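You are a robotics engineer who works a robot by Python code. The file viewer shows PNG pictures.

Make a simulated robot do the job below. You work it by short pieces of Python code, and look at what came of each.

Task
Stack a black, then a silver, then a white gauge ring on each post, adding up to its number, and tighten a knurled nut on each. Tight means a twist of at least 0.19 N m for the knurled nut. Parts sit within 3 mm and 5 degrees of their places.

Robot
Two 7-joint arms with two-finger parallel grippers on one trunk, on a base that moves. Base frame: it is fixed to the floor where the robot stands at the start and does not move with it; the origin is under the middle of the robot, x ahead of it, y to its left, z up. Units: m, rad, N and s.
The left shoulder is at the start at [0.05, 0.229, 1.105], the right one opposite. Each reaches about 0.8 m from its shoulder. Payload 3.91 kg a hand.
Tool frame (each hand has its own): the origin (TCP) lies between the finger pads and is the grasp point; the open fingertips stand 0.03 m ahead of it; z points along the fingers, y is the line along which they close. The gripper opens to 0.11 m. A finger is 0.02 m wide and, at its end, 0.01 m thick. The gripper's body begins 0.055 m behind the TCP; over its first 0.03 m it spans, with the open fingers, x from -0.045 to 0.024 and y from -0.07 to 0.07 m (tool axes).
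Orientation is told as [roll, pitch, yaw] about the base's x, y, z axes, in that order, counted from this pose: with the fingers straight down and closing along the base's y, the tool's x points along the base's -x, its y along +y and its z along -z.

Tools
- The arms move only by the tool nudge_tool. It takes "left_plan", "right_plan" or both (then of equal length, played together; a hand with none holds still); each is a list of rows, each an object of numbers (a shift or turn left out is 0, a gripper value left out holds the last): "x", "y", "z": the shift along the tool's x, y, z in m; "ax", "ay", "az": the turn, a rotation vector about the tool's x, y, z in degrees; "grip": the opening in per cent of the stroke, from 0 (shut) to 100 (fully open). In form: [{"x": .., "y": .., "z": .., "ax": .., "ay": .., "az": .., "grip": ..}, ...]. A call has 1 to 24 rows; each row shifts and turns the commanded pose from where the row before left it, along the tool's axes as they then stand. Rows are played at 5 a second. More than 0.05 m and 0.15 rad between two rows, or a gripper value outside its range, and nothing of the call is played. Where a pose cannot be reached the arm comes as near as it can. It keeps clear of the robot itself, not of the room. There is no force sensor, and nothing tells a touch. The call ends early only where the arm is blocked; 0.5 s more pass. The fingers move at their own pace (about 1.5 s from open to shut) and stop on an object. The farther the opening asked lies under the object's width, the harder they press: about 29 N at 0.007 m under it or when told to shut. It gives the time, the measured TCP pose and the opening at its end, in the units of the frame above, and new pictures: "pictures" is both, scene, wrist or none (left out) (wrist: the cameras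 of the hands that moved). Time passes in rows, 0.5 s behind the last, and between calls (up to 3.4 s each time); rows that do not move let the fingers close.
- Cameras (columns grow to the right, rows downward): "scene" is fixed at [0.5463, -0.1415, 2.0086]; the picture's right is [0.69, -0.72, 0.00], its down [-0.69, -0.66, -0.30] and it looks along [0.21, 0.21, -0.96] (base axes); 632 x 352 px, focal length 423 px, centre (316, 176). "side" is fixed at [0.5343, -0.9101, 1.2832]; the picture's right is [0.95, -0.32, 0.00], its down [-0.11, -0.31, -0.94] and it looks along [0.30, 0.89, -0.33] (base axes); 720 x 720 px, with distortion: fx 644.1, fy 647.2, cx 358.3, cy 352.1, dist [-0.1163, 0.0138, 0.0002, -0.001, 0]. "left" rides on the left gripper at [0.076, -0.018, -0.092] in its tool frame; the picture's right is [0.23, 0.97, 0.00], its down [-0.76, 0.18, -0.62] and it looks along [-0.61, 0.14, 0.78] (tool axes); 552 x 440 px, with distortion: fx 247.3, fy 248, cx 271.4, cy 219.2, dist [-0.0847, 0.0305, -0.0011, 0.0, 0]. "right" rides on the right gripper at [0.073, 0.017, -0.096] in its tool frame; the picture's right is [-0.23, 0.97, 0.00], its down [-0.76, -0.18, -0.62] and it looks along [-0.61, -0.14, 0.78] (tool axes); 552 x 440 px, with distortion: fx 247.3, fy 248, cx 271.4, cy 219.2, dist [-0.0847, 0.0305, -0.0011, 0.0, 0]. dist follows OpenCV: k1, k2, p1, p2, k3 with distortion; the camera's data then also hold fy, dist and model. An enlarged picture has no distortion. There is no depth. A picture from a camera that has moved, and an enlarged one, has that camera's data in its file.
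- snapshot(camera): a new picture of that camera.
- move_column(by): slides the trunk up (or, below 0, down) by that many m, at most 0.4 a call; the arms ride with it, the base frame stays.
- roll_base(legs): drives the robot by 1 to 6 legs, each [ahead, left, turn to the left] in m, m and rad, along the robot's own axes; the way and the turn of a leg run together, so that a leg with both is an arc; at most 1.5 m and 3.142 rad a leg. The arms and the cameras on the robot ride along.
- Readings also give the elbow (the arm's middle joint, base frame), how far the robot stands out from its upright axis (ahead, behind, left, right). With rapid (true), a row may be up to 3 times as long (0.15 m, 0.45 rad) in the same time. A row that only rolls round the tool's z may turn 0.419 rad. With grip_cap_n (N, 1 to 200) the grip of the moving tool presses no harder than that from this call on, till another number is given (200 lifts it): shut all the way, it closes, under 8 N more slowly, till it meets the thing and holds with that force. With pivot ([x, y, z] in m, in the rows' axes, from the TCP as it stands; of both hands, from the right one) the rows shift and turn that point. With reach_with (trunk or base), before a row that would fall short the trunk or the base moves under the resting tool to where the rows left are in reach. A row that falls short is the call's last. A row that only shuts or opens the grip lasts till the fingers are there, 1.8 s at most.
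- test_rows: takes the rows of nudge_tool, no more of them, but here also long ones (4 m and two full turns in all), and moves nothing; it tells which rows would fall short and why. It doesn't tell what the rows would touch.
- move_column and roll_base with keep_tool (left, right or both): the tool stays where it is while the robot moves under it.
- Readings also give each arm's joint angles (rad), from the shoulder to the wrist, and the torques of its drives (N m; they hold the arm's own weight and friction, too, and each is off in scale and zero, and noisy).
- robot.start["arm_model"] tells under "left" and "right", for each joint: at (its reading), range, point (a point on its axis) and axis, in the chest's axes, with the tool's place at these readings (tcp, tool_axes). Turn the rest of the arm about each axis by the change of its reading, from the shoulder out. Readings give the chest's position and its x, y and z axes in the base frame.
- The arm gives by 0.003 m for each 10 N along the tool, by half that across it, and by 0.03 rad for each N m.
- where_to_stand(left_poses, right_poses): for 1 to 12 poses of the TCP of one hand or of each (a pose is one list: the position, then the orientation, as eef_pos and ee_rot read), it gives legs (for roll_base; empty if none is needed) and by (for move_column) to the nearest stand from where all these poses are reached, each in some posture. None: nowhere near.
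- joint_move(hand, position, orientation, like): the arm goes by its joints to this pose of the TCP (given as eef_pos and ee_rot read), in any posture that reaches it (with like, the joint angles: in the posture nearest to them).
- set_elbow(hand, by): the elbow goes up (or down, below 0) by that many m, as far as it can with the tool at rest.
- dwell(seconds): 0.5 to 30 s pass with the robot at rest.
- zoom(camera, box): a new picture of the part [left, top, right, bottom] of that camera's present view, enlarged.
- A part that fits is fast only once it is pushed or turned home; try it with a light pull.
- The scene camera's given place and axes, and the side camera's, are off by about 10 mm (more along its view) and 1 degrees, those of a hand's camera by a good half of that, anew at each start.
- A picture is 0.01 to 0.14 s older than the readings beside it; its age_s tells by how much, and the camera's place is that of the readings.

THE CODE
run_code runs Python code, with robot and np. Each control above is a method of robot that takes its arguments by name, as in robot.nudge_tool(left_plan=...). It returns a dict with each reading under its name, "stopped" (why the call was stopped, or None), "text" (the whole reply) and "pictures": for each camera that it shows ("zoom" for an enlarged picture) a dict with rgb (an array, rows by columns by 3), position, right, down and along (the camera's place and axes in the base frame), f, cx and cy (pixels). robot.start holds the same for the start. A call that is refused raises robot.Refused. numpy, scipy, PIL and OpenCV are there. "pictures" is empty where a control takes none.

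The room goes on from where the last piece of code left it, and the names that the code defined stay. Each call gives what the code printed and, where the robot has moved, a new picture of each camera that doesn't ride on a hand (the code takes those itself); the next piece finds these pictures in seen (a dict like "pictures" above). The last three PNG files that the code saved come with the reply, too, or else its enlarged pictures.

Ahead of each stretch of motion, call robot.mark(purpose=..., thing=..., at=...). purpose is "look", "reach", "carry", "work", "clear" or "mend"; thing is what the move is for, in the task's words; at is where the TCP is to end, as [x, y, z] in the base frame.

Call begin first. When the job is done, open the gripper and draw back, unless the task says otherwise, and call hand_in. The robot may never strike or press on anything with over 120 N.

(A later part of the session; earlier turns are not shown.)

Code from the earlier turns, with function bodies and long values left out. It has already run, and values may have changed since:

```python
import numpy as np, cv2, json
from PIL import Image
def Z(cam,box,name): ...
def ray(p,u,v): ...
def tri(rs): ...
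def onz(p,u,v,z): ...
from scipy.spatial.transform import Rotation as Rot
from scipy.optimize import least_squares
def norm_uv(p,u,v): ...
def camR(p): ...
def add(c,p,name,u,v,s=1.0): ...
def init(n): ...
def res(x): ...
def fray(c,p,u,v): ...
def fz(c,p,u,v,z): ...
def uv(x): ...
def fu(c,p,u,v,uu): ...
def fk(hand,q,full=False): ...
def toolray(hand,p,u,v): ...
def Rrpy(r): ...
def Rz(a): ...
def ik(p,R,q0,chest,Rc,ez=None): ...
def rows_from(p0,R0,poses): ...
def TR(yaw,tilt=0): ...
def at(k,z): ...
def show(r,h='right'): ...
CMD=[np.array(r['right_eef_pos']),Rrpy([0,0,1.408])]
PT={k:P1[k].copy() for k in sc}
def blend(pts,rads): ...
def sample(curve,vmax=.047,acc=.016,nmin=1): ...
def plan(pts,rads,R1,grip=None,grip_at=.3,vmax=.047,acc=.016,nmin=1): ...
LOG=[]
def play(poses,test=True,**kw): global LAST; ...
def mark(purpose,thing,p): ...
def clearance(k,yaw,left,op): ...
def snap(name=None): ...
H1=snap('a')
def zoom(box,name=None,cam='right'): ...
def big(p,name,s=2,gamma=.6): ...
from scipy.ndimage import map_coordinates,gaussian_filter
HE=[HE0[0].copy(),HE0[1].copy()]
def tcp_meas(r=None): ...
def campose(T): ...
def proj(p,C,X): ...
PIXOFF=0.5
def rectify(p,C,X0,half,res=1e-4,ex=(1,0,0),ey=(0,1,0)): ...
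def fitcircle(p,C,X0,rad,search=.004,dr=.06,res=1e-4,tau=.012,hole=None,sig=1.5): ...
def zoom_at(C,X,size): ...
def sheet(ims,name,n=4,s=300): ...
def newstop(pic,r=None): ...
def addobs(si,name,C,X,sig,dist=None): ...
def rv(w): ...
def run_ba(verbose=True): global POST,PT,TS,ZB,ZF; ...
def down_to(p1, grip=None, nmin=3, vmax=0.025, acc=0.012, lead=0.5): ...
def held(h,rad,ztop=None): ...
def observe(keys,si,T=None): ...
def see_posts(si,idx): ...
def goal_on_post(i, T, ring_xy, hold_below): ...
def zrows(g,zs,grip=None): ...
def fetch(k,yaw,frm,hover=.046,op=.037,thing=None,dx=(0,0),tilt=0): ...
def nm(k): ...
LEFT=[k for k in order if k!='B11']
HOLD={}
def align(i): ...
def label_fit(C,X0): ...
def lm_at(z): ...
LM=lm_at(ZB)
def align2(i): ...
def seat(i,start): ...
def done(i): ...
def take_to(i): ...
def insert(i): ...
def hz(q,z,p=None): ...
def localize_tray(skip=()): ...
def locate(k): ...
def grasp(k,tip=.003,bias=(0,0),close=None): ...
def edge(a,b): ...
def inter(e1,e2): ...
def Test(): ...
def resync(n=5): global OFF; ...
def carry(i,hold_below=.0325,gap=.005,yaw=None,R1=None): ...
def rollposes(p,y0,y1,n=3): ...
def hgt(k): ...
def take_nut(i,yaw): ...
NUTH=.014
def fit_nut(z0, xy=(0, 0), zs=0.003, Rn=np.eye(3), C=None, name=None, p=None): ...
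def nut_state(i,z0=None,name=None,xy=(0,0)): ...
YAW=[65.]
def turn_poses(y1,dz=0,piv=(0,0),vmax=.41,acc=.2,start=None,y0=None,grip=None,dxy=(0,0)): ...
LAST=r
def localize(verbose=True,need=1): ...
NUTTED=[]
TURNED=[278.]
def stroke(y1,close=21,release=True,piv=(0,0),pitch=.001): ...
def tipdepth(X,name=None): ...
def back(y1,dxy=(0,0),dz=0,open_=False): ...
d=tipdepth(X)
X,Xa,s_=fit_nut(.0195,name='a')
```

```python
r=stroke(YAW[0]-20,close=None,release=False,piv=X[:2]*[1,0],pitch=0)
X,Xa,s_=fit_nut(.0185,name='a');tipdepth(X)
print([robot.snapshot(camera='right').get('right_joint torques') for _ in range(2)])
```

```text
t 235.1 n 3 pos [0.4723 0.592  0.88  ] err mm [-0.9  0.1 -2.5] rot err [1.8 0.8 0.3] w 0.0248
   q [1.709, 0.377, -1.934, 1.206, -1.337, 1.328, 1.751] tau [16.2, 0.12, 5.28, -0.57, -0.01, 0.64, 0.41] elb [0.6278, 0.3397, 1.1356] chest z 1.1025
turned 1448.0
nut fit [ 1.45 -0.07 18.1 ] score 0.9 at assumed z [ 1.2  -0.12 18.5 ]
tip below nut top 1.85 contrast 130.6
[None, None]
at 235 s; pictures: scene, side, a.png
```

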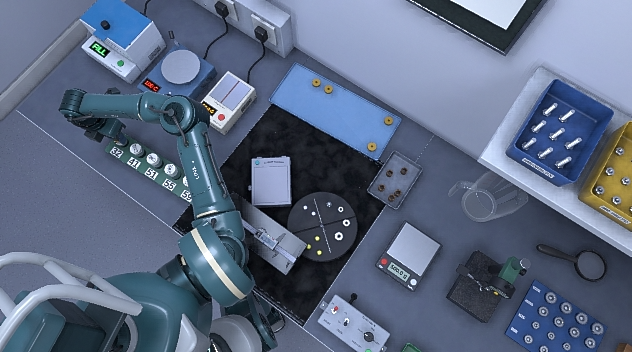

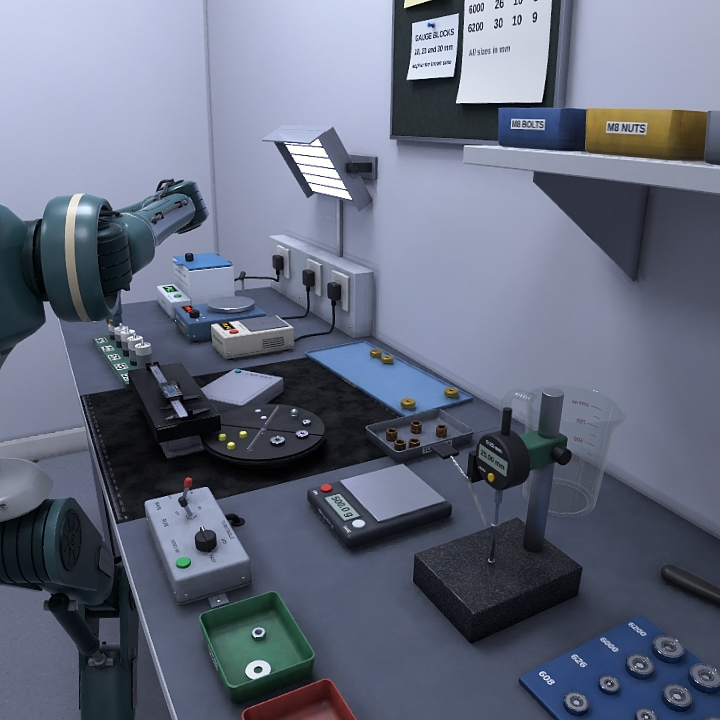

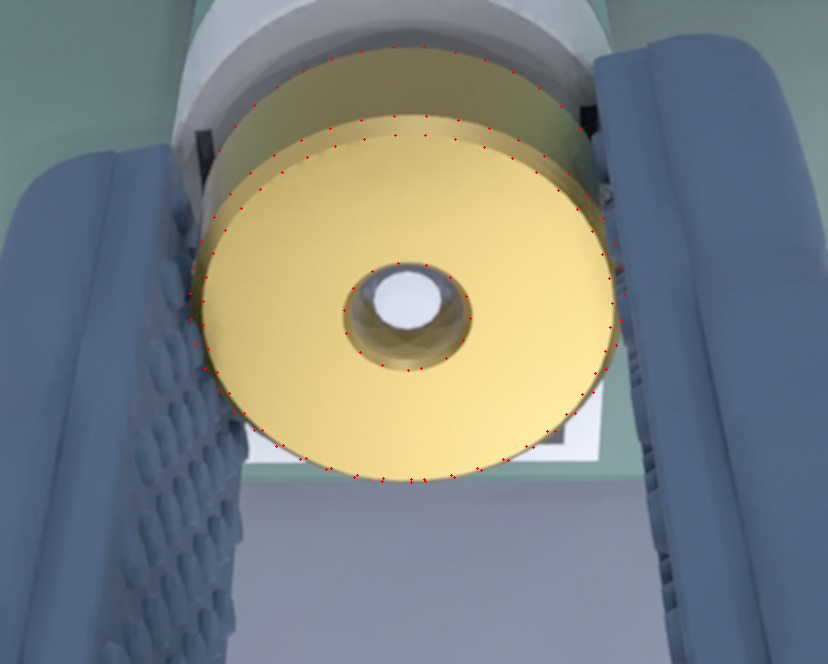

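```python
r=stroke(YAW[0]-25,close=1e-9,release=False,piv=X[:2]*[1,0],pitch=0)
X,Xa,s_=fit_nut(.0185,name='a');tipdepth(X)
```

```text
t 236.4 n 4 pos [0.4723 0.5924 0.8799] err mm [-0.8 -0.1 -2.6] rot err [7.  1.  0.6] w 0.0251
   q [1.719, 0.374, -1.951, 1.208, -1.323, 1.314, 2.183] tau [15.6, -0.4, 4.8, -0.59, 0.13, 0.37, 0.54] elb [0.6224, 0.3391, 1.1394] chest z 1.1025
turned 1473.0
nut fit [ 1.36 -0.08 18.07] score 0.86 at assumed z [ 1.08 -0.13 18.5 ]
tip below nut top 1.9 contrast 84.5
at 236 s; pictures: scene, side, a.png
```

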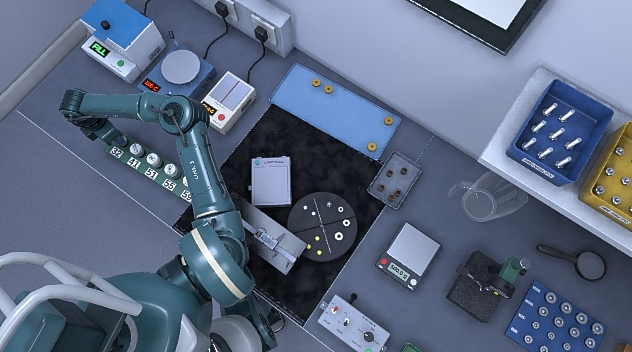

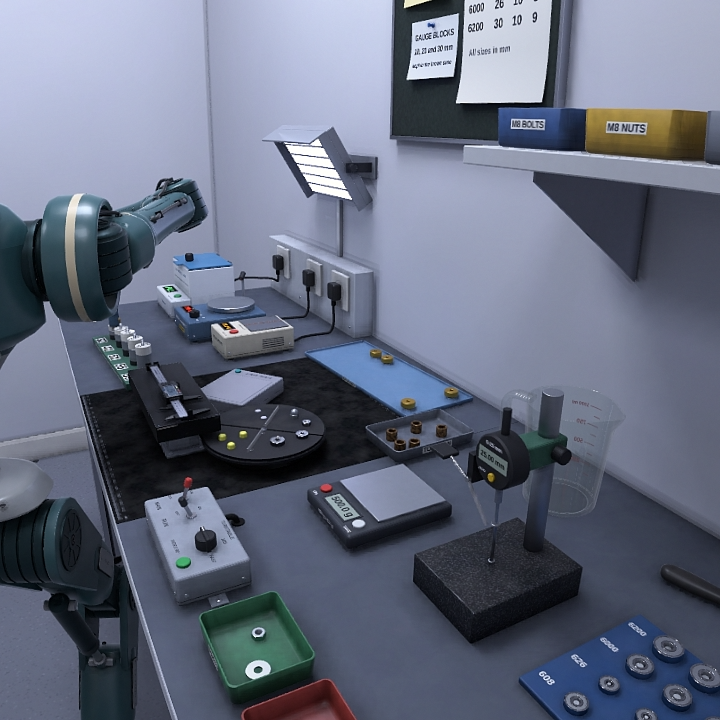

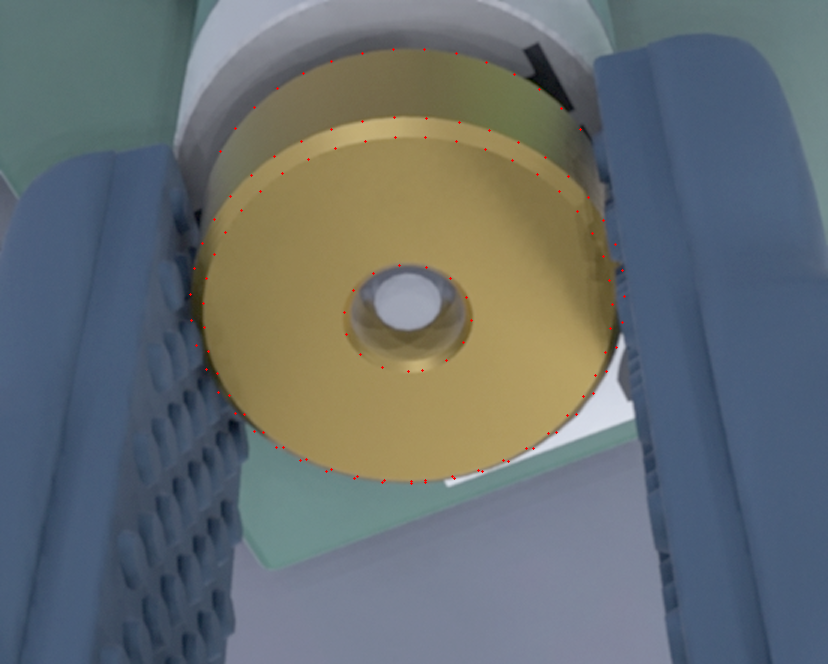

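```python
r=stroke(YAW[0]-22,close=None,release=False,piv=X[:2]*[1,0],pitch=0)
X,Xa,s_=fit_nut(.0185,name='a');tipdepth(X)
t7=[r_['right_joint torques'][6] for p_,R_,r_ in LOG[:-18]];print(np.mean(t7),np.std(t7),len(t7))
```

```text
t 237.5 n 3 pos [0.4725 0.5924 0.8802] err mm [-0.7 -0.6 -2.3] rot err [-0.4 -0.9  0.4] w 0.0247
   q [1.726, 0.365, -1.97, 1.194, -1.302, 1.314, 2.557] tau [15.88, -1.19, 5.33, -1.0, 0.01, -0.04, 0.42] elb [0.6231, 0.3406, 1.1405] chest z 1.1025
turned 1495.0
nut fit [ 0.96  0.01 17.92] score 0.86 at assumed z [ 0.58 -0.06 18.5 ]
tip below nut top 1.9 contrast 62.3
0.27999999999999997 0.030262013708347475 19
at 237 s; pictures: scene, side, a.png
```

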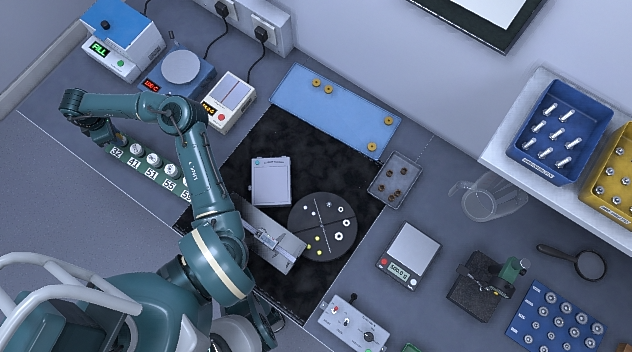

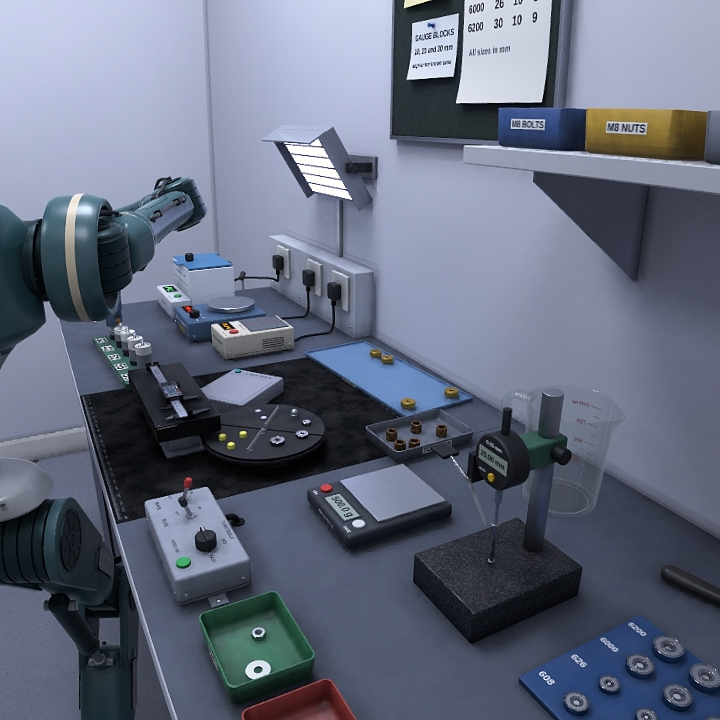

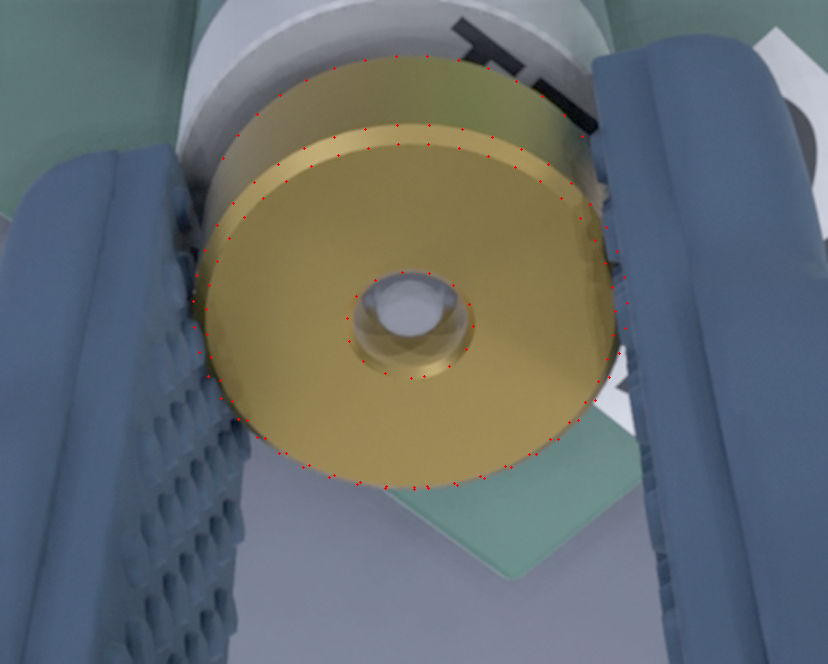

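```python
def plan_roll(pts,rads,y1,grip=None,upto=.8,vmax=.047,acc=.016):
    p0,R0=CMD;A=np.radians(y1-YAW[0]);P=sample(blend([p0]+list(pts),rads),vmax,acc)
    h=np.cumsum(np.linalg.norm(np.diff(np.vstack([p0,P])[:,:2],axis=0),axis=1));f=np.clip(h/h[-1]/upto,0,1);f=.5*f+.5*(3*f*f-2*f**3)
    assert np.max(np.diff(np.r_[0,f]))*abs(A)<.415,np.max(np.diff(np.r_[0,f]))*abs(A)
    return [(P[i],R0@Rz(-A*f[i]),None) for i in range(len(P))]
def leave_for(k,yaw,frm,hover=.036,dx=(0,0),upto=.85):
    mark('clear','knurled nut',CMD[0]+[0,0,.04]);play([(CMD[0].copy(),CMD[1].copy(),33/1.1)]);NUTTED.append(frm)
    X,Xa,s_=fit_nut(.0185);tipdepth(X);resync(6)
    p0=CMD[0].copy();tgt=np.r_[PT[k][:2]+dx,ZF+hover+.03];za=max(POST[frm][2]+.07,.945);d=tgt-p0;d[2]=0;d/=np.linalg.norm(d)
    a=p0.copy();a[2]=za;m=tgt-d*.07;m[2]=.935
    ps=plan_roll([a,m,tgt],[(za-p0[2]-.012,.10),(.09,.07)],yaw,upto=upto)
    mark('reach','knurled nut',[*PT[k][:2],ZF+.0345]);r=play(ps);YAW[0]=yaw;return r
print(clearance('N1',-25,LEFT,.033))
leave_for('N1',-25,0);snap('a');zs=zoom([85,300,165,380],'b','side')
```

```text
(np.float64(0.005343111233697956), 'N2', np.float64(0.003067930759394065), np.float64(0.01460630027991372))
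t 238.0 n 1 pos [0.4725 0.5923 0.8802] err mm [-0.7 -0.7 -2.3] rot err [-0.4 -0.9  0.4] w 0.0325
   q [1.726, 0.365, -1.97, 1.194, -1.302, 1.314, 2.557] tau [15.64, -1.26, 5.47, -1.11, -0.1, -0.08, 0.3] elb [0.6242, 0.3415, 1.1403] chest z 1.1025
nut fit [ 1.05 -0.04 17.78] score 0.88 at assumed z [ 0.58 -0.13 18.5 ]
tip below nut top 1.9 contrast 66.6
resync [-0.7 -0.5 -2.4] [2.2 0.6 0.6]
Traceback (most recent call last):
  File "code68", line 15, in <module>
    leave_for('N1',-25,0);snap('a');zs=zoom([85,300,165,380],'b','side')
    ~~~~~~~~~^^^^^^^^^^^^
  File "code68", line 13, in leave_for
    mark('reach','knurled nut',[*PT[k][:2],ZF+.0345]);r=play(ps);YAW[0]=yaw;return r
                                                        ~~~~^^^^
  File "code19", line 41, in play
    r=robot.nudge_tool(right_plan=rows,**kw);LAST=r
Refused: row 4 steps farther than a row can; nothing moved
at 238 s; pictures: scene, side, 861_zoom.png, 862_zoom.png
```

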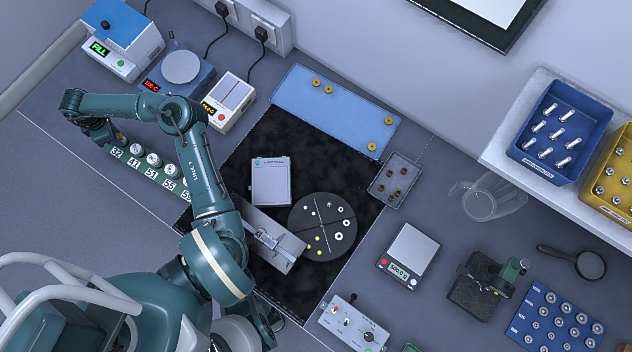

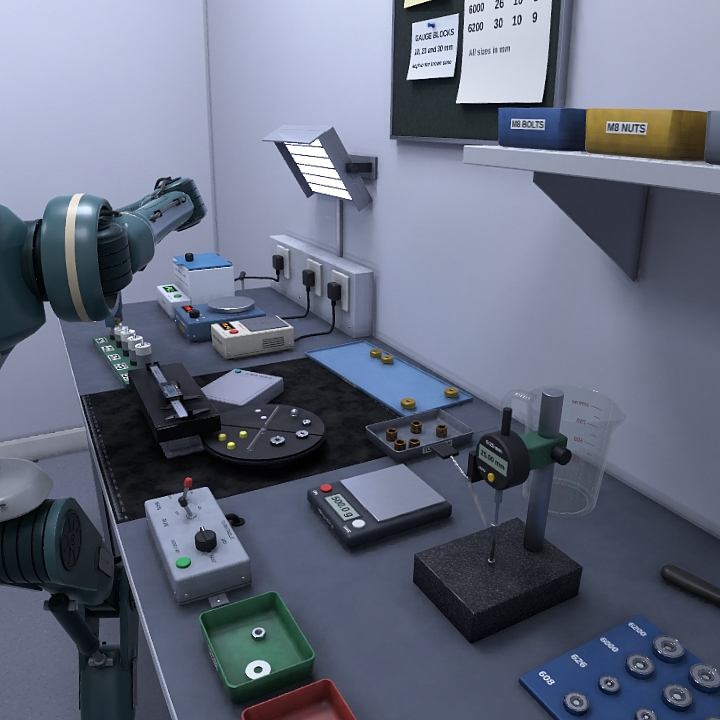

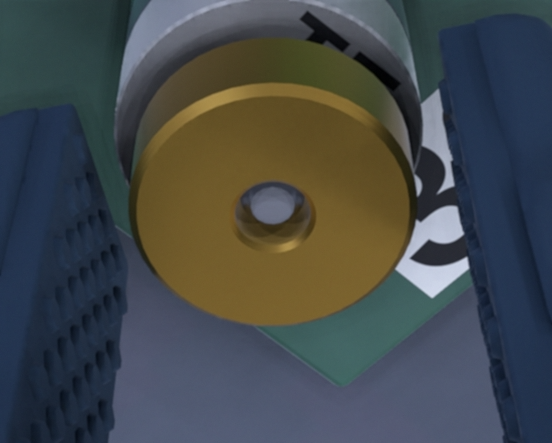

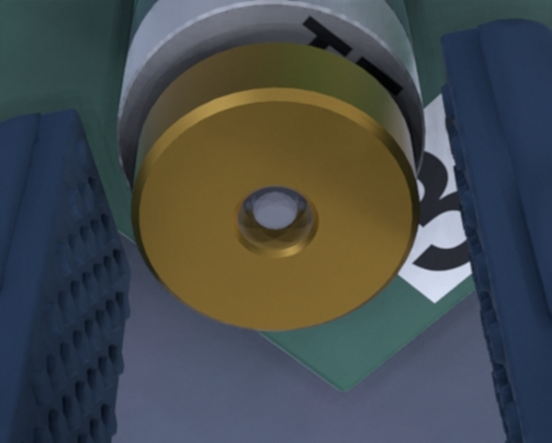

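```python
def plan_roll(pts,rads,y1,upto=.85,vmax=.047,acc=.014):
    p0,R0=CMD;A=np.radians(y1-YAW[0]);P=sample(blend([p0]+list(pts),rads),vmax,acc)
    h=np.cumsum(np.linalg.norm(np.diff(np.vstack([p0,P])[:,:2],axis=0),axis=1));f=np.clip(h/h[-1]/upto,0,1);f=.6*f+.4*(3*f*f-2*f**3)
    assert np.max(np.diff(np.r_[0,f]))*abs(A)<.44,np.max(np.diff(np.r_[0,f]))*abs(A)
    w=Rot.from_matrix(TR(y1)@(R0@Rz(-A)).T).as_rotvec();assert np.linalg.norm(w)<.03
    return [(P[i],rv(w*f[i])@R0@Rz(-A*f[i]),None) for i in range(len(P))]
def go_for(k,yaw,frm,hover=.036,dx=(0,0),upto=.85,vmax=.047):
    p0=CMD[0].copy();tgt=np.r_[PT[k][:2]+dx,ZF+hover+.03];za=max(POST[frm][2]+.08,.95);d=tgt-p0;d[2]=0;d/=np.linalg.norm(d)
    a=p0.copy();a[2]=za;m=tgt-d*.07;m[2]=.935
    ps=plan_roll([a,m,tgt],[(za-p0[2]-.028,.10),(.09,.07)],yaw,upto=upto,vmax=vmax)
    mark('reach','knurled nut',[*PT[k][:2],ZF+.0345]);r=play(ps,rapid=True);YAW[0]=yaw;return r
go_for('N1',-25,0);snap('a');zs=zoom([85,300,165,380],'b','side')
```

```text
t 242.1 n 18 pos [1.0098 0.3248 0.8724] err mm [-0.6  1.   2. ] rot err [-0.4 -3.1 -2.7] w 0.0325
   q [1.669, 1.279, -1.957, 0.691, -1.328, 1.407, -1.906] tau [8.07, -2.8, 4.11, -1.0, -0.05, -0.03, 0.24] elb [0.7858, 0.1257, 1.1071] chest z 1.1027
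at 242 s; pictures: scene, side, a.png, b.png
```

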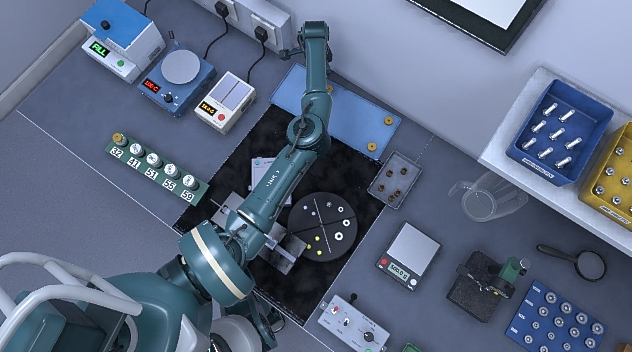

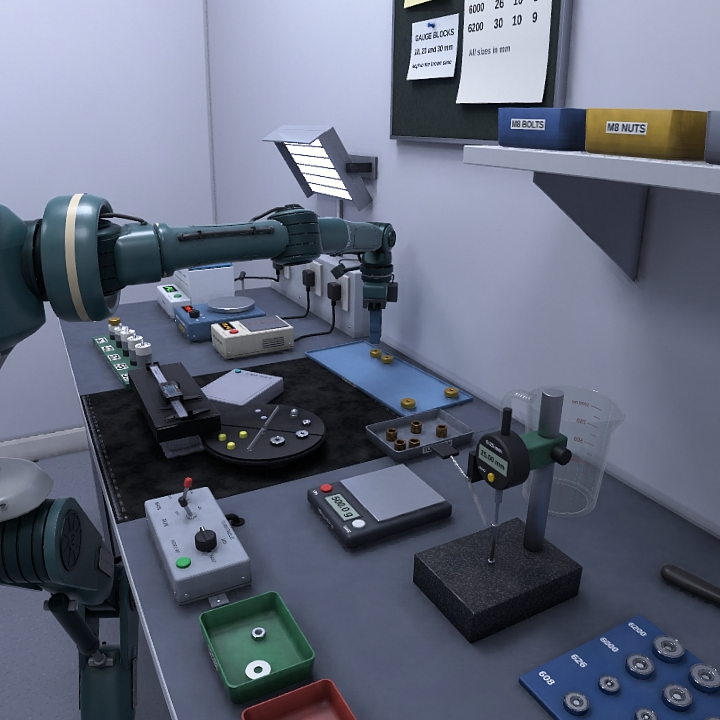

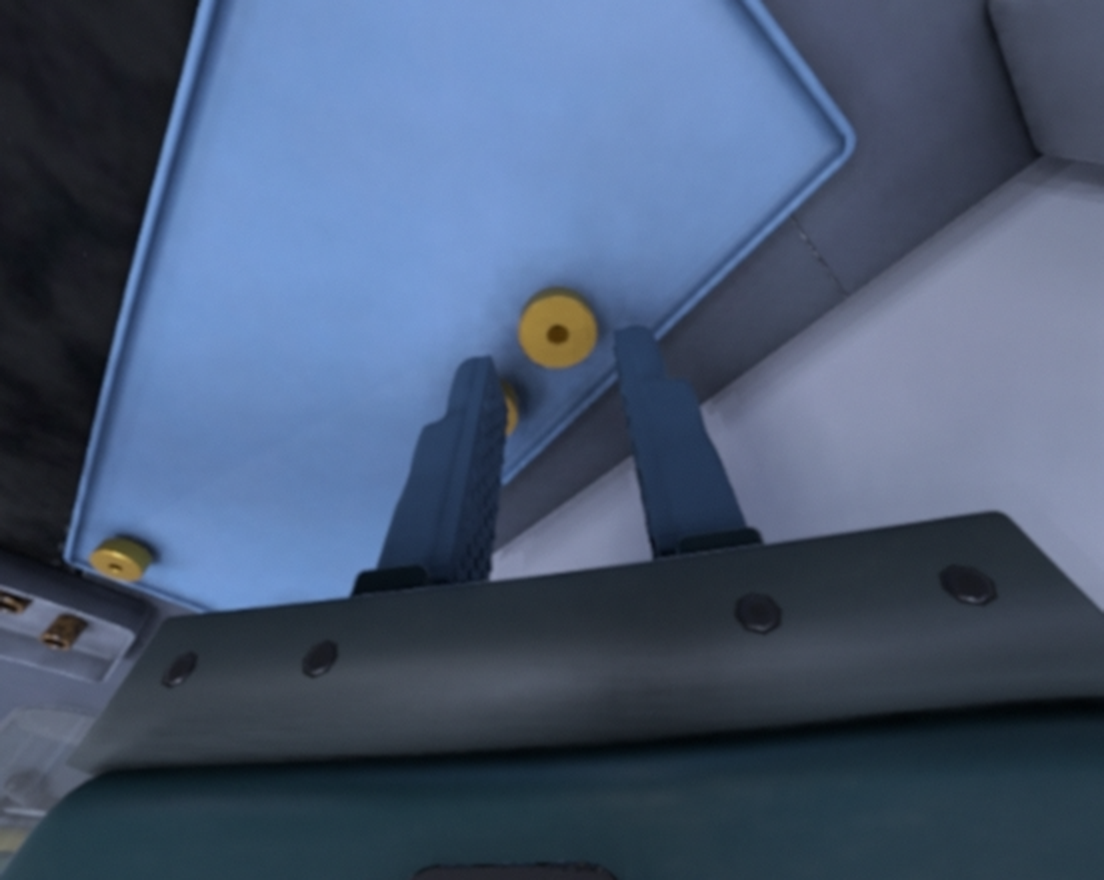

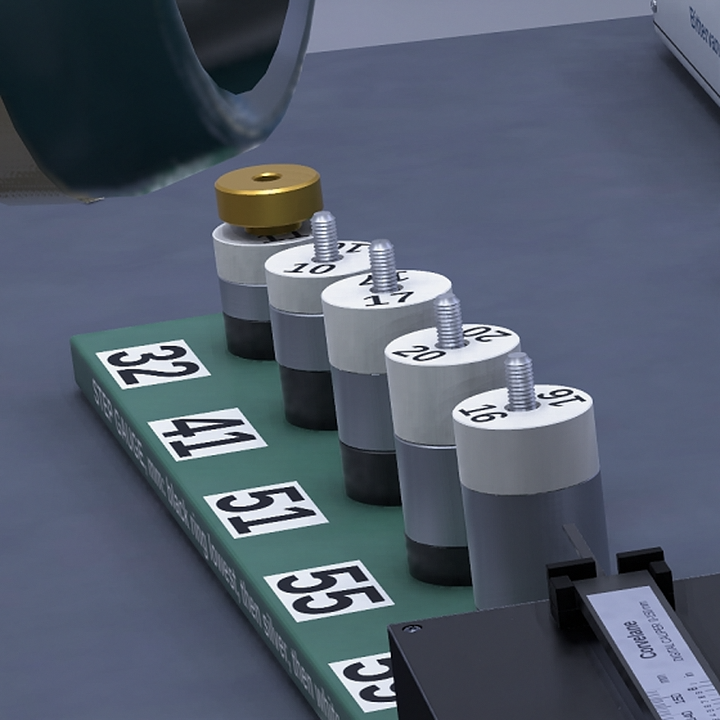

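```python
def grasp_nut(k,zt=.020,bias=(0,0)):
    T=Test();Xt=T[1].T@(np.r_[PT[k][:2],ZF+NUTH]-T[0]);X,Xa,s_=fit_nut(Xt[2],xy=Xt[:2]);X=(X+Xa)/2
    assert s_>.7 and np.linalg.norm(X-Xt)<.004
    p1=CMD[0]+CMD[1]@(X-np.r_[bias,zt]);ps=down_to(p1);ps.append((p1,CMD[1].copy(),20/1.1))
    r=play(ps);assert abs(r['right_gripper_width']-.025)<.002
    X,Xa,s_=fit_nut(zt,xy=(bias[0],0));LEFT.remove(k);HOLD.update(k=k,zt=X[2],below=X[2]+NUTH,ring=X)
def take_nut(i,yaw):
    ps,tgt=carry(i,HOLD['below'],yaw=yaw);mark('carry','knurled nut',POST[i]+[0,0,HOLD['below']-.008]);play(ps);YAW[0]=yaw
    T,X,bot=nut_state(i,name='a',xy=HOLD['ring'][:2]);HOLD.update(g=CMD[0]+POST[i]-bot,ring=X);return X
grasp_nut('N1');X=take_nut(1,65);snap('b')
```

```text
nut fit [-0.69  0.02 54.58] score 0.82 at assumed z [-0.01  0.15 53.22]
t 244.1 n 4 pos [1.0099 0.323  0.8367] err mm [-0.9 -0.7  0.2] rot err [-2.2 -2.3 -2.7] w 0.025
   q [1.543, 1.25, -1.948, 0.639, -1.25, 1.326, -1.941] tau [8.62, -1.27, 3.63, -1.36, -0.11, -0.13, 0.26] elb [0.7844, 0.1339, 1.0928] chest z 1.1027
nut fit [ 0.47 -0.01 18.79] score 0.86 at assumed z [-0.31 -0.16 20.  ]
t 248.2 n 18 pos [0.4867 0.5306 0.9059] err mm [-1.  -0.3 -1. ] rot err [-1.7 -3.6 -1.5] w 0.025
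   q [1.747, 0.586, -1.854, 1.55, -1.419, 1.395, -1.937] tau [14.75, -1.14, 6.3, -0.2, -0.09, -0.16, 0.27] elb [0.6818, 0.3059, 1.1468] chest z 1.105
nut fit [ 0.31 -0.02 19.21] score 0.85 at assumed z [ 0.59  0.04 18.79]
localize n 3 d [ 0.5  0.3 -1.2 -0.2 -0.2  0.7] cost 0.6 actual-cmd [-0.1  0.1 -1.8]
nut bottom rel. tip [0.12 0.17 3.14] gap to ring 15.15
at 248 s; pictures: scene, side, a.png, b.png
```

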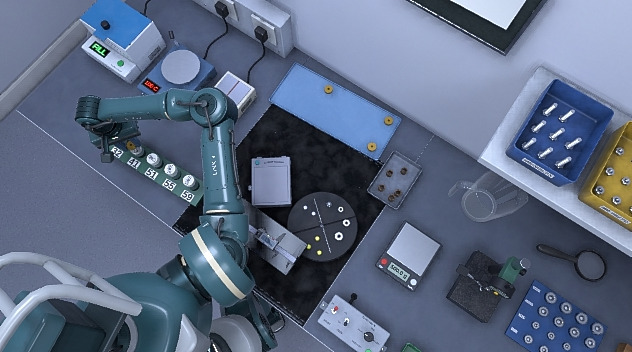

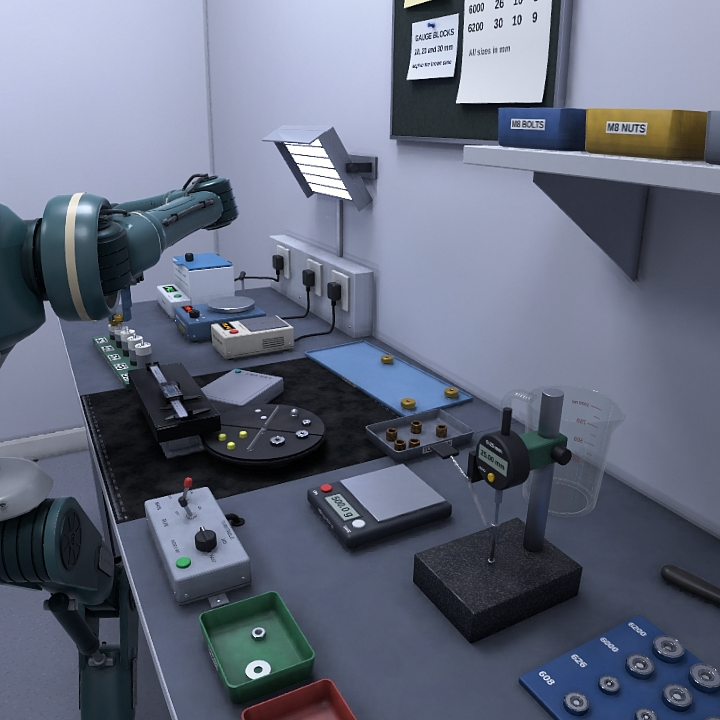

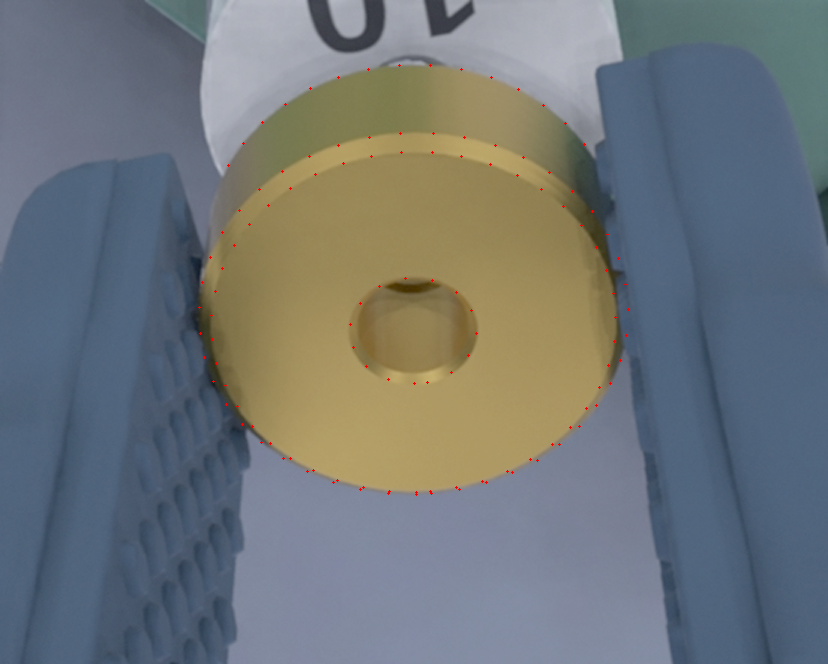

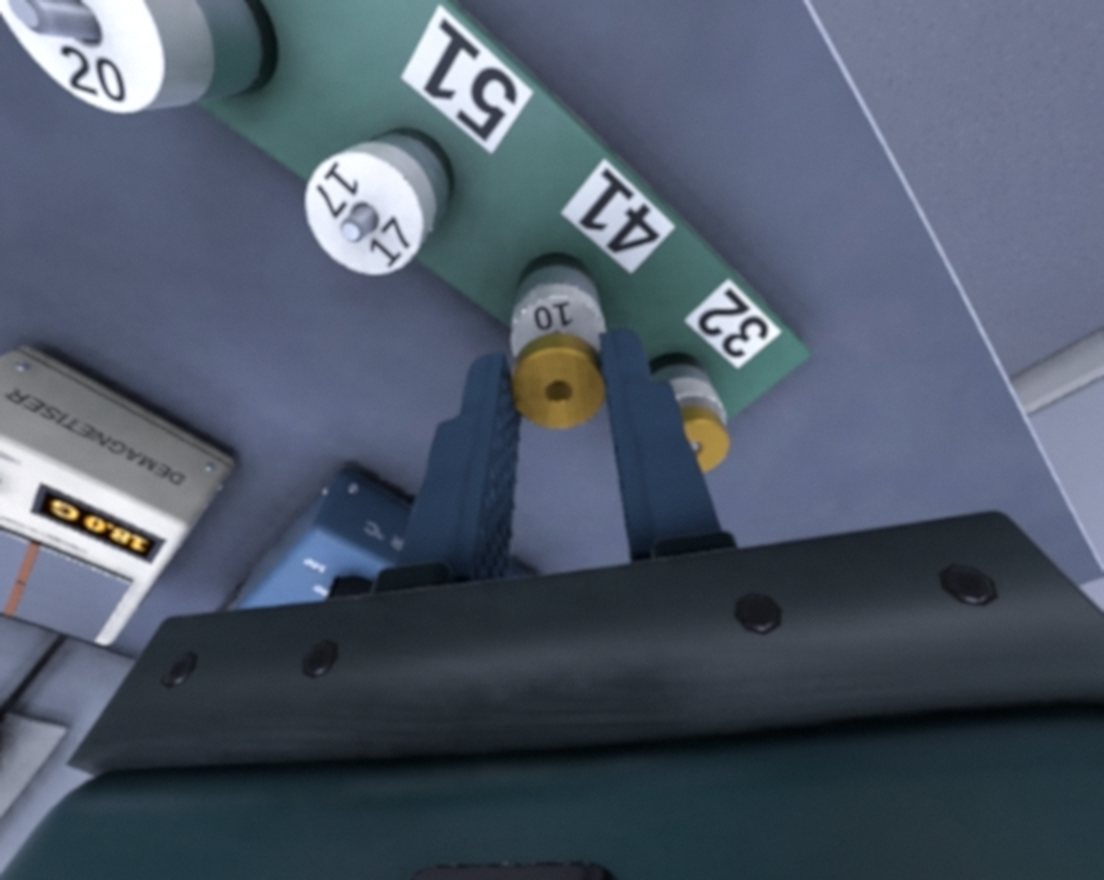

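```python
SH=[0,8,14,19,22]
def start_nut(i):
    g=HOLD['g'];gap=CMD[0][2]-g[2];assert np.linalg.norm((g-CMD[0])[:2])<.0025 and gap>.0015
    play(zrows(g,[max(.0015,gap*.5),0,-.0025,-.0055,-.008,-.009]))
    T,X,bot=nut_state(i,xy=HOLD['ring'][:2]);d=tipdepth(X,'b');return X,bot,d
def first_stroke(i,X):
    assert LAST['right_elbow'][2]>1.08
    mark('work','knurled nut',CMD[0]-[0,0,.004]);TURNED[0]=0
    stroke(-205+SH[i],close=None,piv=X[:2]*[1,0]);X,Xa,s_=fit_nut(.019,xy=(-abs(X[0])*0,0),zs=.004);d=tipdepth(X);print('expected',round(6-TURNED[0]/360,2));return X,d
X,bot,d=start_nut(1)
assert abs(bot[2]-POST[1][2]+.008)<.0009
X,d=first_stroke(1,X)
```

```text
t 249.8 n 6 pos [0.4879 0.5311 0.8937] err mm [ 0.3  0.4 -1.1] rot err [-1.7 -3.6 -1.5] w 0.025
   q [1.728, 0.585, -1.861, 1.548, -1.435, 1.375, -1.934] tau [13.76, -1.46, 6.43, -0.4, -0.13, -0.33, 0.25] elb [0.6802, 0.307, 1.14] chest z 1.105
nut fit [ 0.43 -0.03 19.37] score 0.85 at assumed z [ 0.8   0.04 18.79]
localize n 3 d [ 0.   0.1 -0.4  0.  -0.1  0.5] cost 0.3 actual-cmd [ 0.2  0.3 -1.1]
nut bottom rel. tip [ 0.25  0.11 -8.4 ] gap to ring 3.61
tip below nut top 5.85 contrast 15.2
t 252.9 n 14 pos [0.4873 0.5296 0.8929] err mm [ 0.3 -0.9 -1.2] rot err [ 0.1 -3.2 -1.9] w 0.0331
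   q [1.936, 0.503, -2.171, 1.557, -1.222, 1.182, 2.595] tau [14.28, -1.62, 5.72, -1.41, -0.18, -0.09, 0.24] elb [0.6575, 0.3074, 1.191] chest z 1.1004
turned 262
nut fit [ 1.09 -1.26 17.84] score 0.88 at assumed z [ 0.34 -1.41 19.  ]
tip below nut top 5.25 contrast 16.0
expected 5.27
at 253 s; pictures: scene, side, b.png
```

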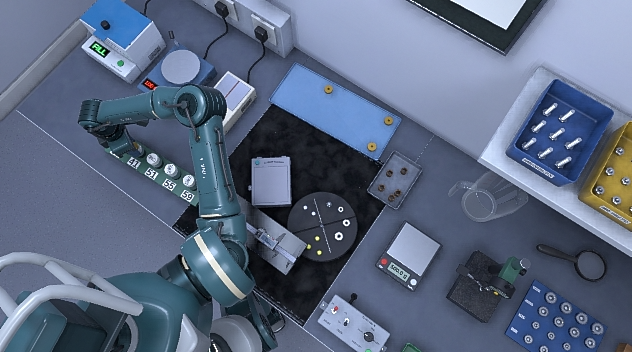

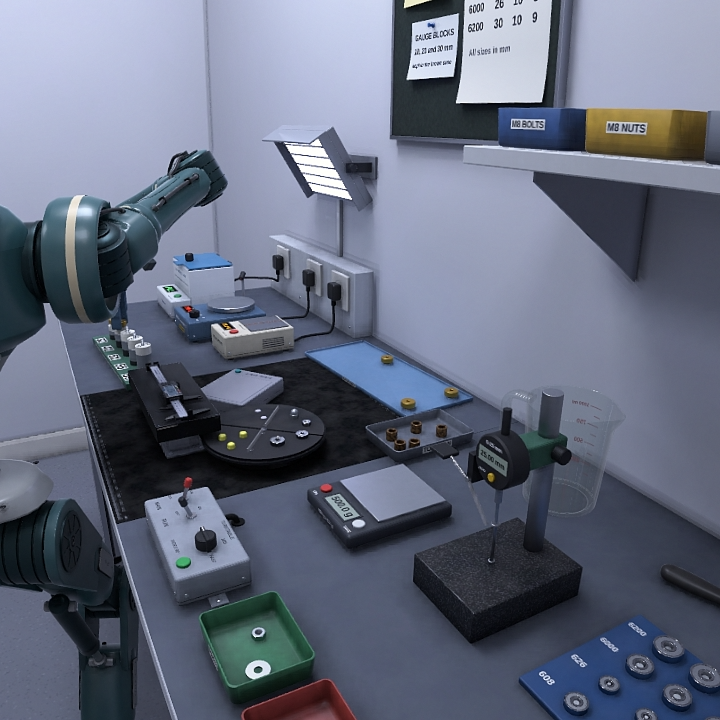

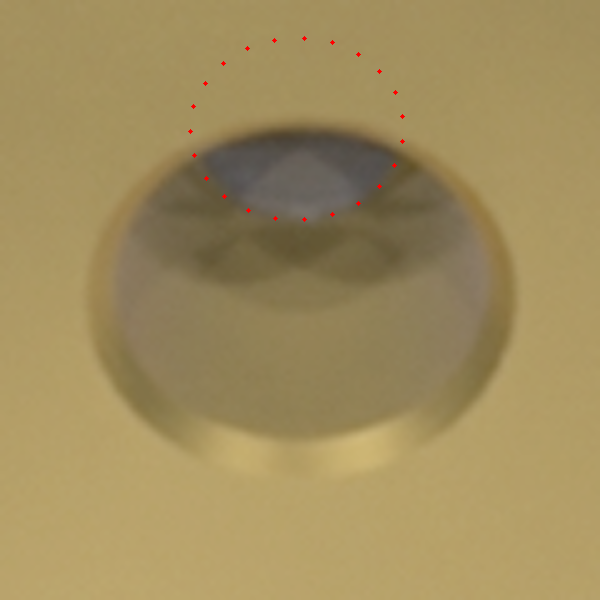

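```python
def cycle(i,X,A,final=False):
    ye=-205+SH[i];w=CMD[1]@np.r_[X[:2],0]*.5
    back(ye+A,dxy=w[:2],dz=np.clip(.0195-X[2],-.002,.002));X,Xa,s_=fit_nut(.0195,zs=.004)
    assert np.linalg.norm(X[:2])<.0028 and LAST['right_elbow'][2]>1.05 and s_>.7
    # centre on the nut while the fingers close
    w=CMD[1]@np.r_[X[:2],0];c=np.linalg.norm(w)>.0008
    p0=CMD[0]+(w*.8 if c else 0);piv=X[:2]*[1,0]*(.2 if c else 1)
    ps=[(p0,CMD[1].copy(),0 if final else 21/1.1)]
    ps+=turn_poses(ye,dz=-.001*min(A,1440-TURNED[0])/360,piv=piv,start=(p0,CMD[1]))
    if not final: ps.append((ps[-1][0],ps[-1][1],33/1.1))
    play(ps);YAW[0]=ye;TURNED[0]+=A
    X,Xa,s_=fit_nut(.019,zs=.004,name='a' if final else None);d=tipdepth(X);e=max(2,6-TURNED[0]/360);print('turned',TURNED[0],'expected',round(e,2))
    assert abs(d*1000-e)<.25
    return X
def run_down(i,X):
    A=(1490-TURNED[0])/4
    for j in range(4): X=cycle(i,X,A,j==3)
    print('twist over idle',round(LAST['right_joint torques'][6]-.28,2));return X
X=run_down(1,X)
```

```text
t 256.4 n 15 pos [0.4878 0.5293 0.8937] err mm [ 0.1 -1.6 -2. ] rot err [-0.3  0.9  2.1] w 0.0331
   q [1.71, 0.59, -1.84, 1.55, -1.447, 1.384, -2.721] tau [13.72, -1.58, 6.17, -0.44, -0.08, -0.07, 0.34] elb [0.6786, 0.3029, 1.1395] chest z 1.105
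nut fit [ 0.57 -0.3  19.65] score 0.88 at assumed z [ 0.66 -0.28 19.5 ]
t 260.3 n 17 pos [0.4878 0.5299 0.893 ] err mm [ 0.4 -0.6 -1.9] rot err [ 1.2  0.7 -0.9] w 0.0333
   q [1.927, 0.508, -2.166, 1.553, -1.229, 1.18, 2.594] tau [14.3, -2.31, 5.71, -1.49, -0.13, -0.06, 0.23] elb [0.6599, 0.3049, 1.1895] chest z 1.1046
nut fit [-0.08  0.02 19.96] score 0.88 at assumed z [ 0.54  0.14 19.  ]
tip below nut top 4.35 contrast 32.7
turned 569.0 expected 4.42
t 263.7 n 15 pos [0.4874 0.53   0.8933] err mm [ 0.1 -0.5 -1.1] rot err [-0.3  0.9  2.1] w 0.0333
   q [1.705, 0.592, -1.831, 1.55, -1.452, 1.389, -2.719] tau [13.8, -1.02, 6.53, -0.34, -0.14, -0.16, 0.27] elb [0.6822, 0.3054, 1.1355] chest z 1.105
nut fit [ 0.57 -0.12 19.74] score 0.88 at assumed z [ 0.72 -0.09 19.5 ]
t 267.6 n 17 pos [0.4872 0.5295 0.8926] err mm [ 0.2 -0.7 -1. ] rot err [ 0.7 -1.2  0.1] w 0.0333
   q [1.918, 0.511, -2.147, 1.553, -1.241, 1.196, 2.597] tau [14.05, -2.0, 5.73, -1.63, -0.13, -0.05, 0.21] elb [0.6597, 0.3094, 1.1881] chest z 1.1026
nut fit [ 0.49 -0.1  20.04] score 0.88 at assumed z [ 1.16  0.03 19.  ]
tip below nut top 3.55 contrast 50.3
turned 876.0 expected 3.57
t 271.0 n 15 pos [0.4865 0.5299 0.8916] err mm [-0.7 -0.2 -1.4] rot err [3.2 0.1 0.1] w 0.0333
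   q [1.723, 0.59, -1.847, 1.56, -1.445, 1.382, -2.71] tau [14.01, -1.21, 6.45, -0.02, -0.06, -0.04, 0.26] elb [0.6781, 0.3027, 1.1367] chest z 1.1006
nut fit [ 0.01 -1.22 19.06] score 0.88 at assumed z [-0.28 -1.28 19.5 ]
t 274.6 n 17 pos [0.4871 0.5302 0.8904] err mm [-1.  -0.3 -1.8] rot err [ 1.9 -0.6 -4.9] w 0.0331
   q [1.922, 0.511, -2.154, 1.555, -1.236, 1.189, 2.601] tau [14.38, -1.4, 5.9, -1.25, -0.14, -0.02, 0.24] elb [0.661, 0.3067, 1.1865] chest z 1.1008
nut fit [ 0.18 -0.33 18.72] score 0.88 at assumed z [-0.   -0.37 19.  ]
tip below nut top 2.6 contrast 65.6
turned 1183.0 expected 2.71
t 278.2 n 15 pos [0.4881 0.5304 0.8917] err mm [-0.2 -0.2 -1.2] rot err [ 4.1  0.4 -0.9] w 0.0331
   q [1.707, 0.597, -1.826, 1.557, -1.457, 1.395, -2.712] tau [14.25, -1.71, 6.17, -0.06, -0.1, -0.12, 0.24] elb [0.6804, 0.3033, 1.1337] chest z 1.1006
nut fit [-0.34  0.74 19.68] score 0.88 at assumed z [-0.22  0.76 19.5 ]
t 282.0 n 16 pos [0.4863 0.5305 0.8911] err mm [-1.4 -0.2 -1.1] rot err [-1.   0.3  0.1] w 0.0249
   q [1.906, 0.515, -2.135, 1.55, -1.251, 1.201, 2.599] tau [13.27, -1.27, 5.53, -0.87, 0.4, 0.29, 0.46] elb [0.6598, 0.3062, 1.1843] chest z 1.1018
nut fit [ 0.95  0.02 19.93] score 0.87 at assumed z [ 1.54  0.13 19.  ]
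tip below nut top 1.85 contrast 72.6
turned 1490.0 expected 2
twist over idle 0.18
at 282 s; pictures: scene, side, a.png
```

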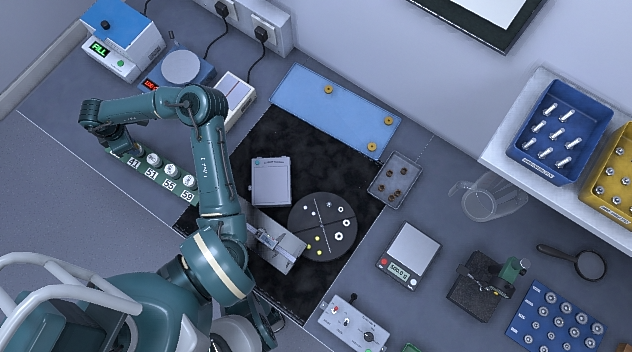

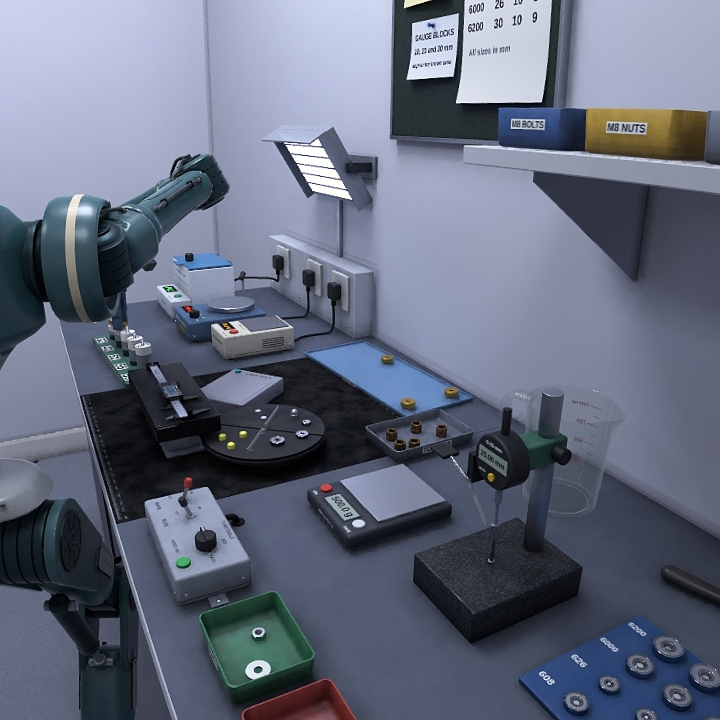

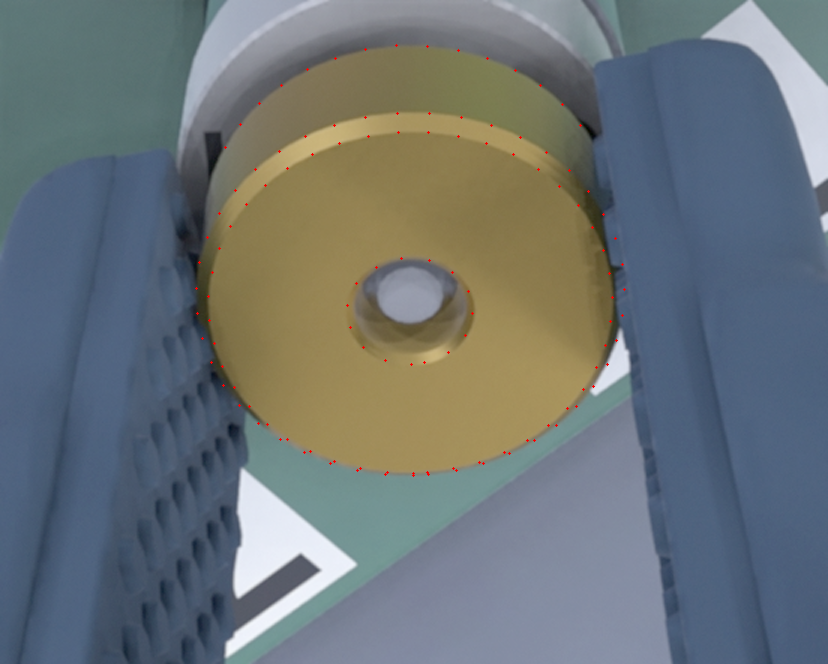

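```python
def fine_depth(X):
    C=(HE[0],HE[1]);p=zoom_at(C,X,.005)
    A,ra,sa,v1=fitcircle(p,C,X,.0038,search=.0004,dr=.06,res=2e-5,sig=3,tau=.004)
    B0=X+[0,0,.0019];B,rb,sb,v2=fitcircle(p,C,B0,.002,search=.0004,dr=.06,res=2e-5,sig=3,tau=.004)
    d=B-C[0];t=((X[:2]-C[0][:2])@d[:2])/(d[:2]@d[:2]);t2=((A[:2]-C[0][:2])@d[:2])/(d[:2]@d[:2])
    print('fine depth',round((C[0][2]+t*d[2]-X[2])*1000,3),round((C[0][2]+t2*d[2]-X[2])*1000,3),round(sa,2),round(sb,2))
fine_depth(X)
for j in range(3):
    r=robot.dwell(seconds=.5);print(r['time_s'],r['right_joint torques'],r['right_joint angles'][6],r['right_ee_rot'])
```

```text
fine depth 1.853 1.974 0.8 0.93
282.5 [13.55, -1.16, 5.07, -0.38, 0.14, 0.32, 0.37] 2.601 [0.001, 0.0, 2.845]
283.0 [13.5, -1.4, 4.98, -0.67, 0.18, 0.41, 0.4] 2.601 [0.001, 0.0, 2.845]
283.5 [13.25, -1.37, 5.21, -0.84, 0.28, 0.51, 0.36] 2.601 [0.001, -0.002, 2.845]
at 283 s; pictures: scene, side, 924_zoom.png
```

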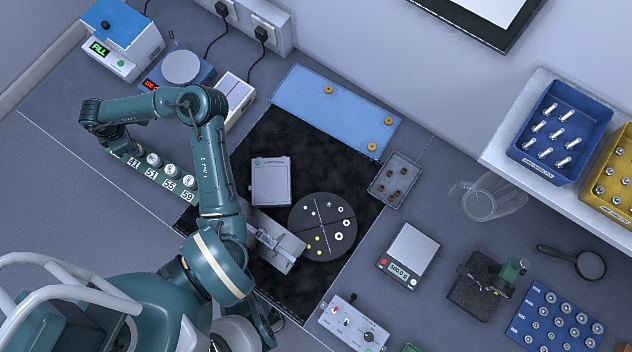

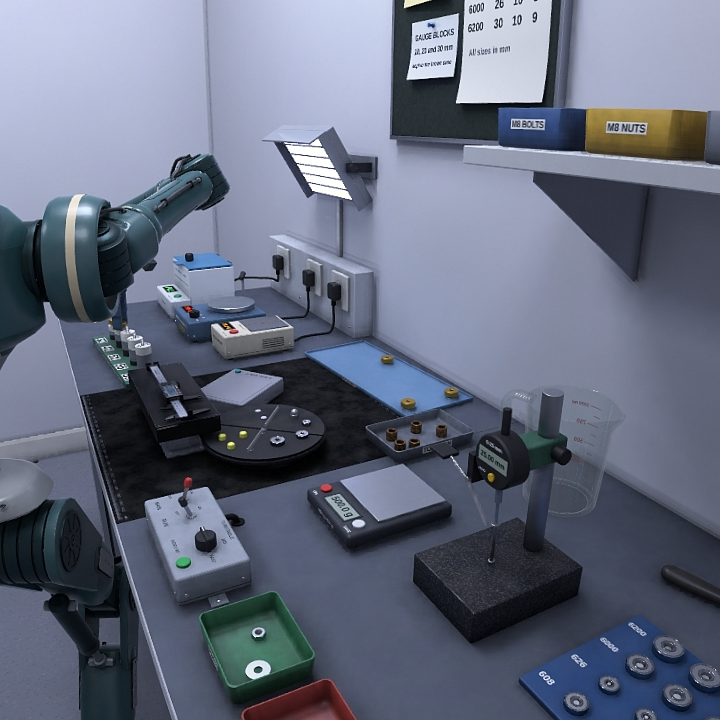

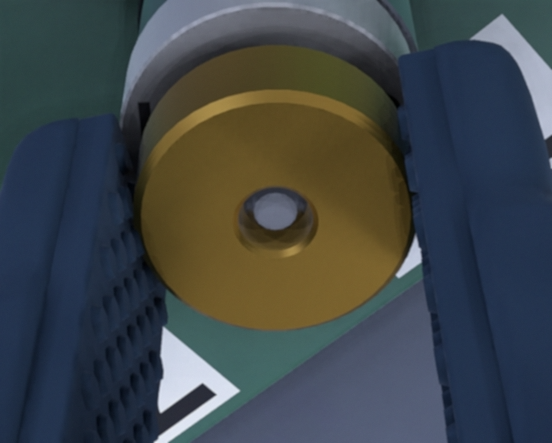

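```python
r=play([(CMD[0].copy(),CMD[1]@Rz(np.radians(1.0)),None)]);YAW[0]-=1.0
X,Xa,s_=fit_nut(.0198,xy=X[:2]);fine_depth(X)
```

```text
t 284.0 n 1 pos [0.4865 0.5304 0.8911] err mm [-1.2 -0.3 -1.1] rot err [ 3.1  3.2 -0.4] w 0.0249
   q [1.906, 0.518, -2.135, 1.553, -1.253, 1.197, 2.616] tau [13.0, -1.1, 4.3, -0.56, 0.17, 0.3, 0.45] elb [0.6628, 0.3075, 1.1871] chest z 1.1019
nut fit [ 0.84  0.04 19.81] score 0.87 at assumed z [ 0.84  0.04 19.8 ]
fine depth 1.883 1.936 0.79 0.93
at 284 s; pictures: scene, side, 931_zoom.png, 932_zoom.png
```

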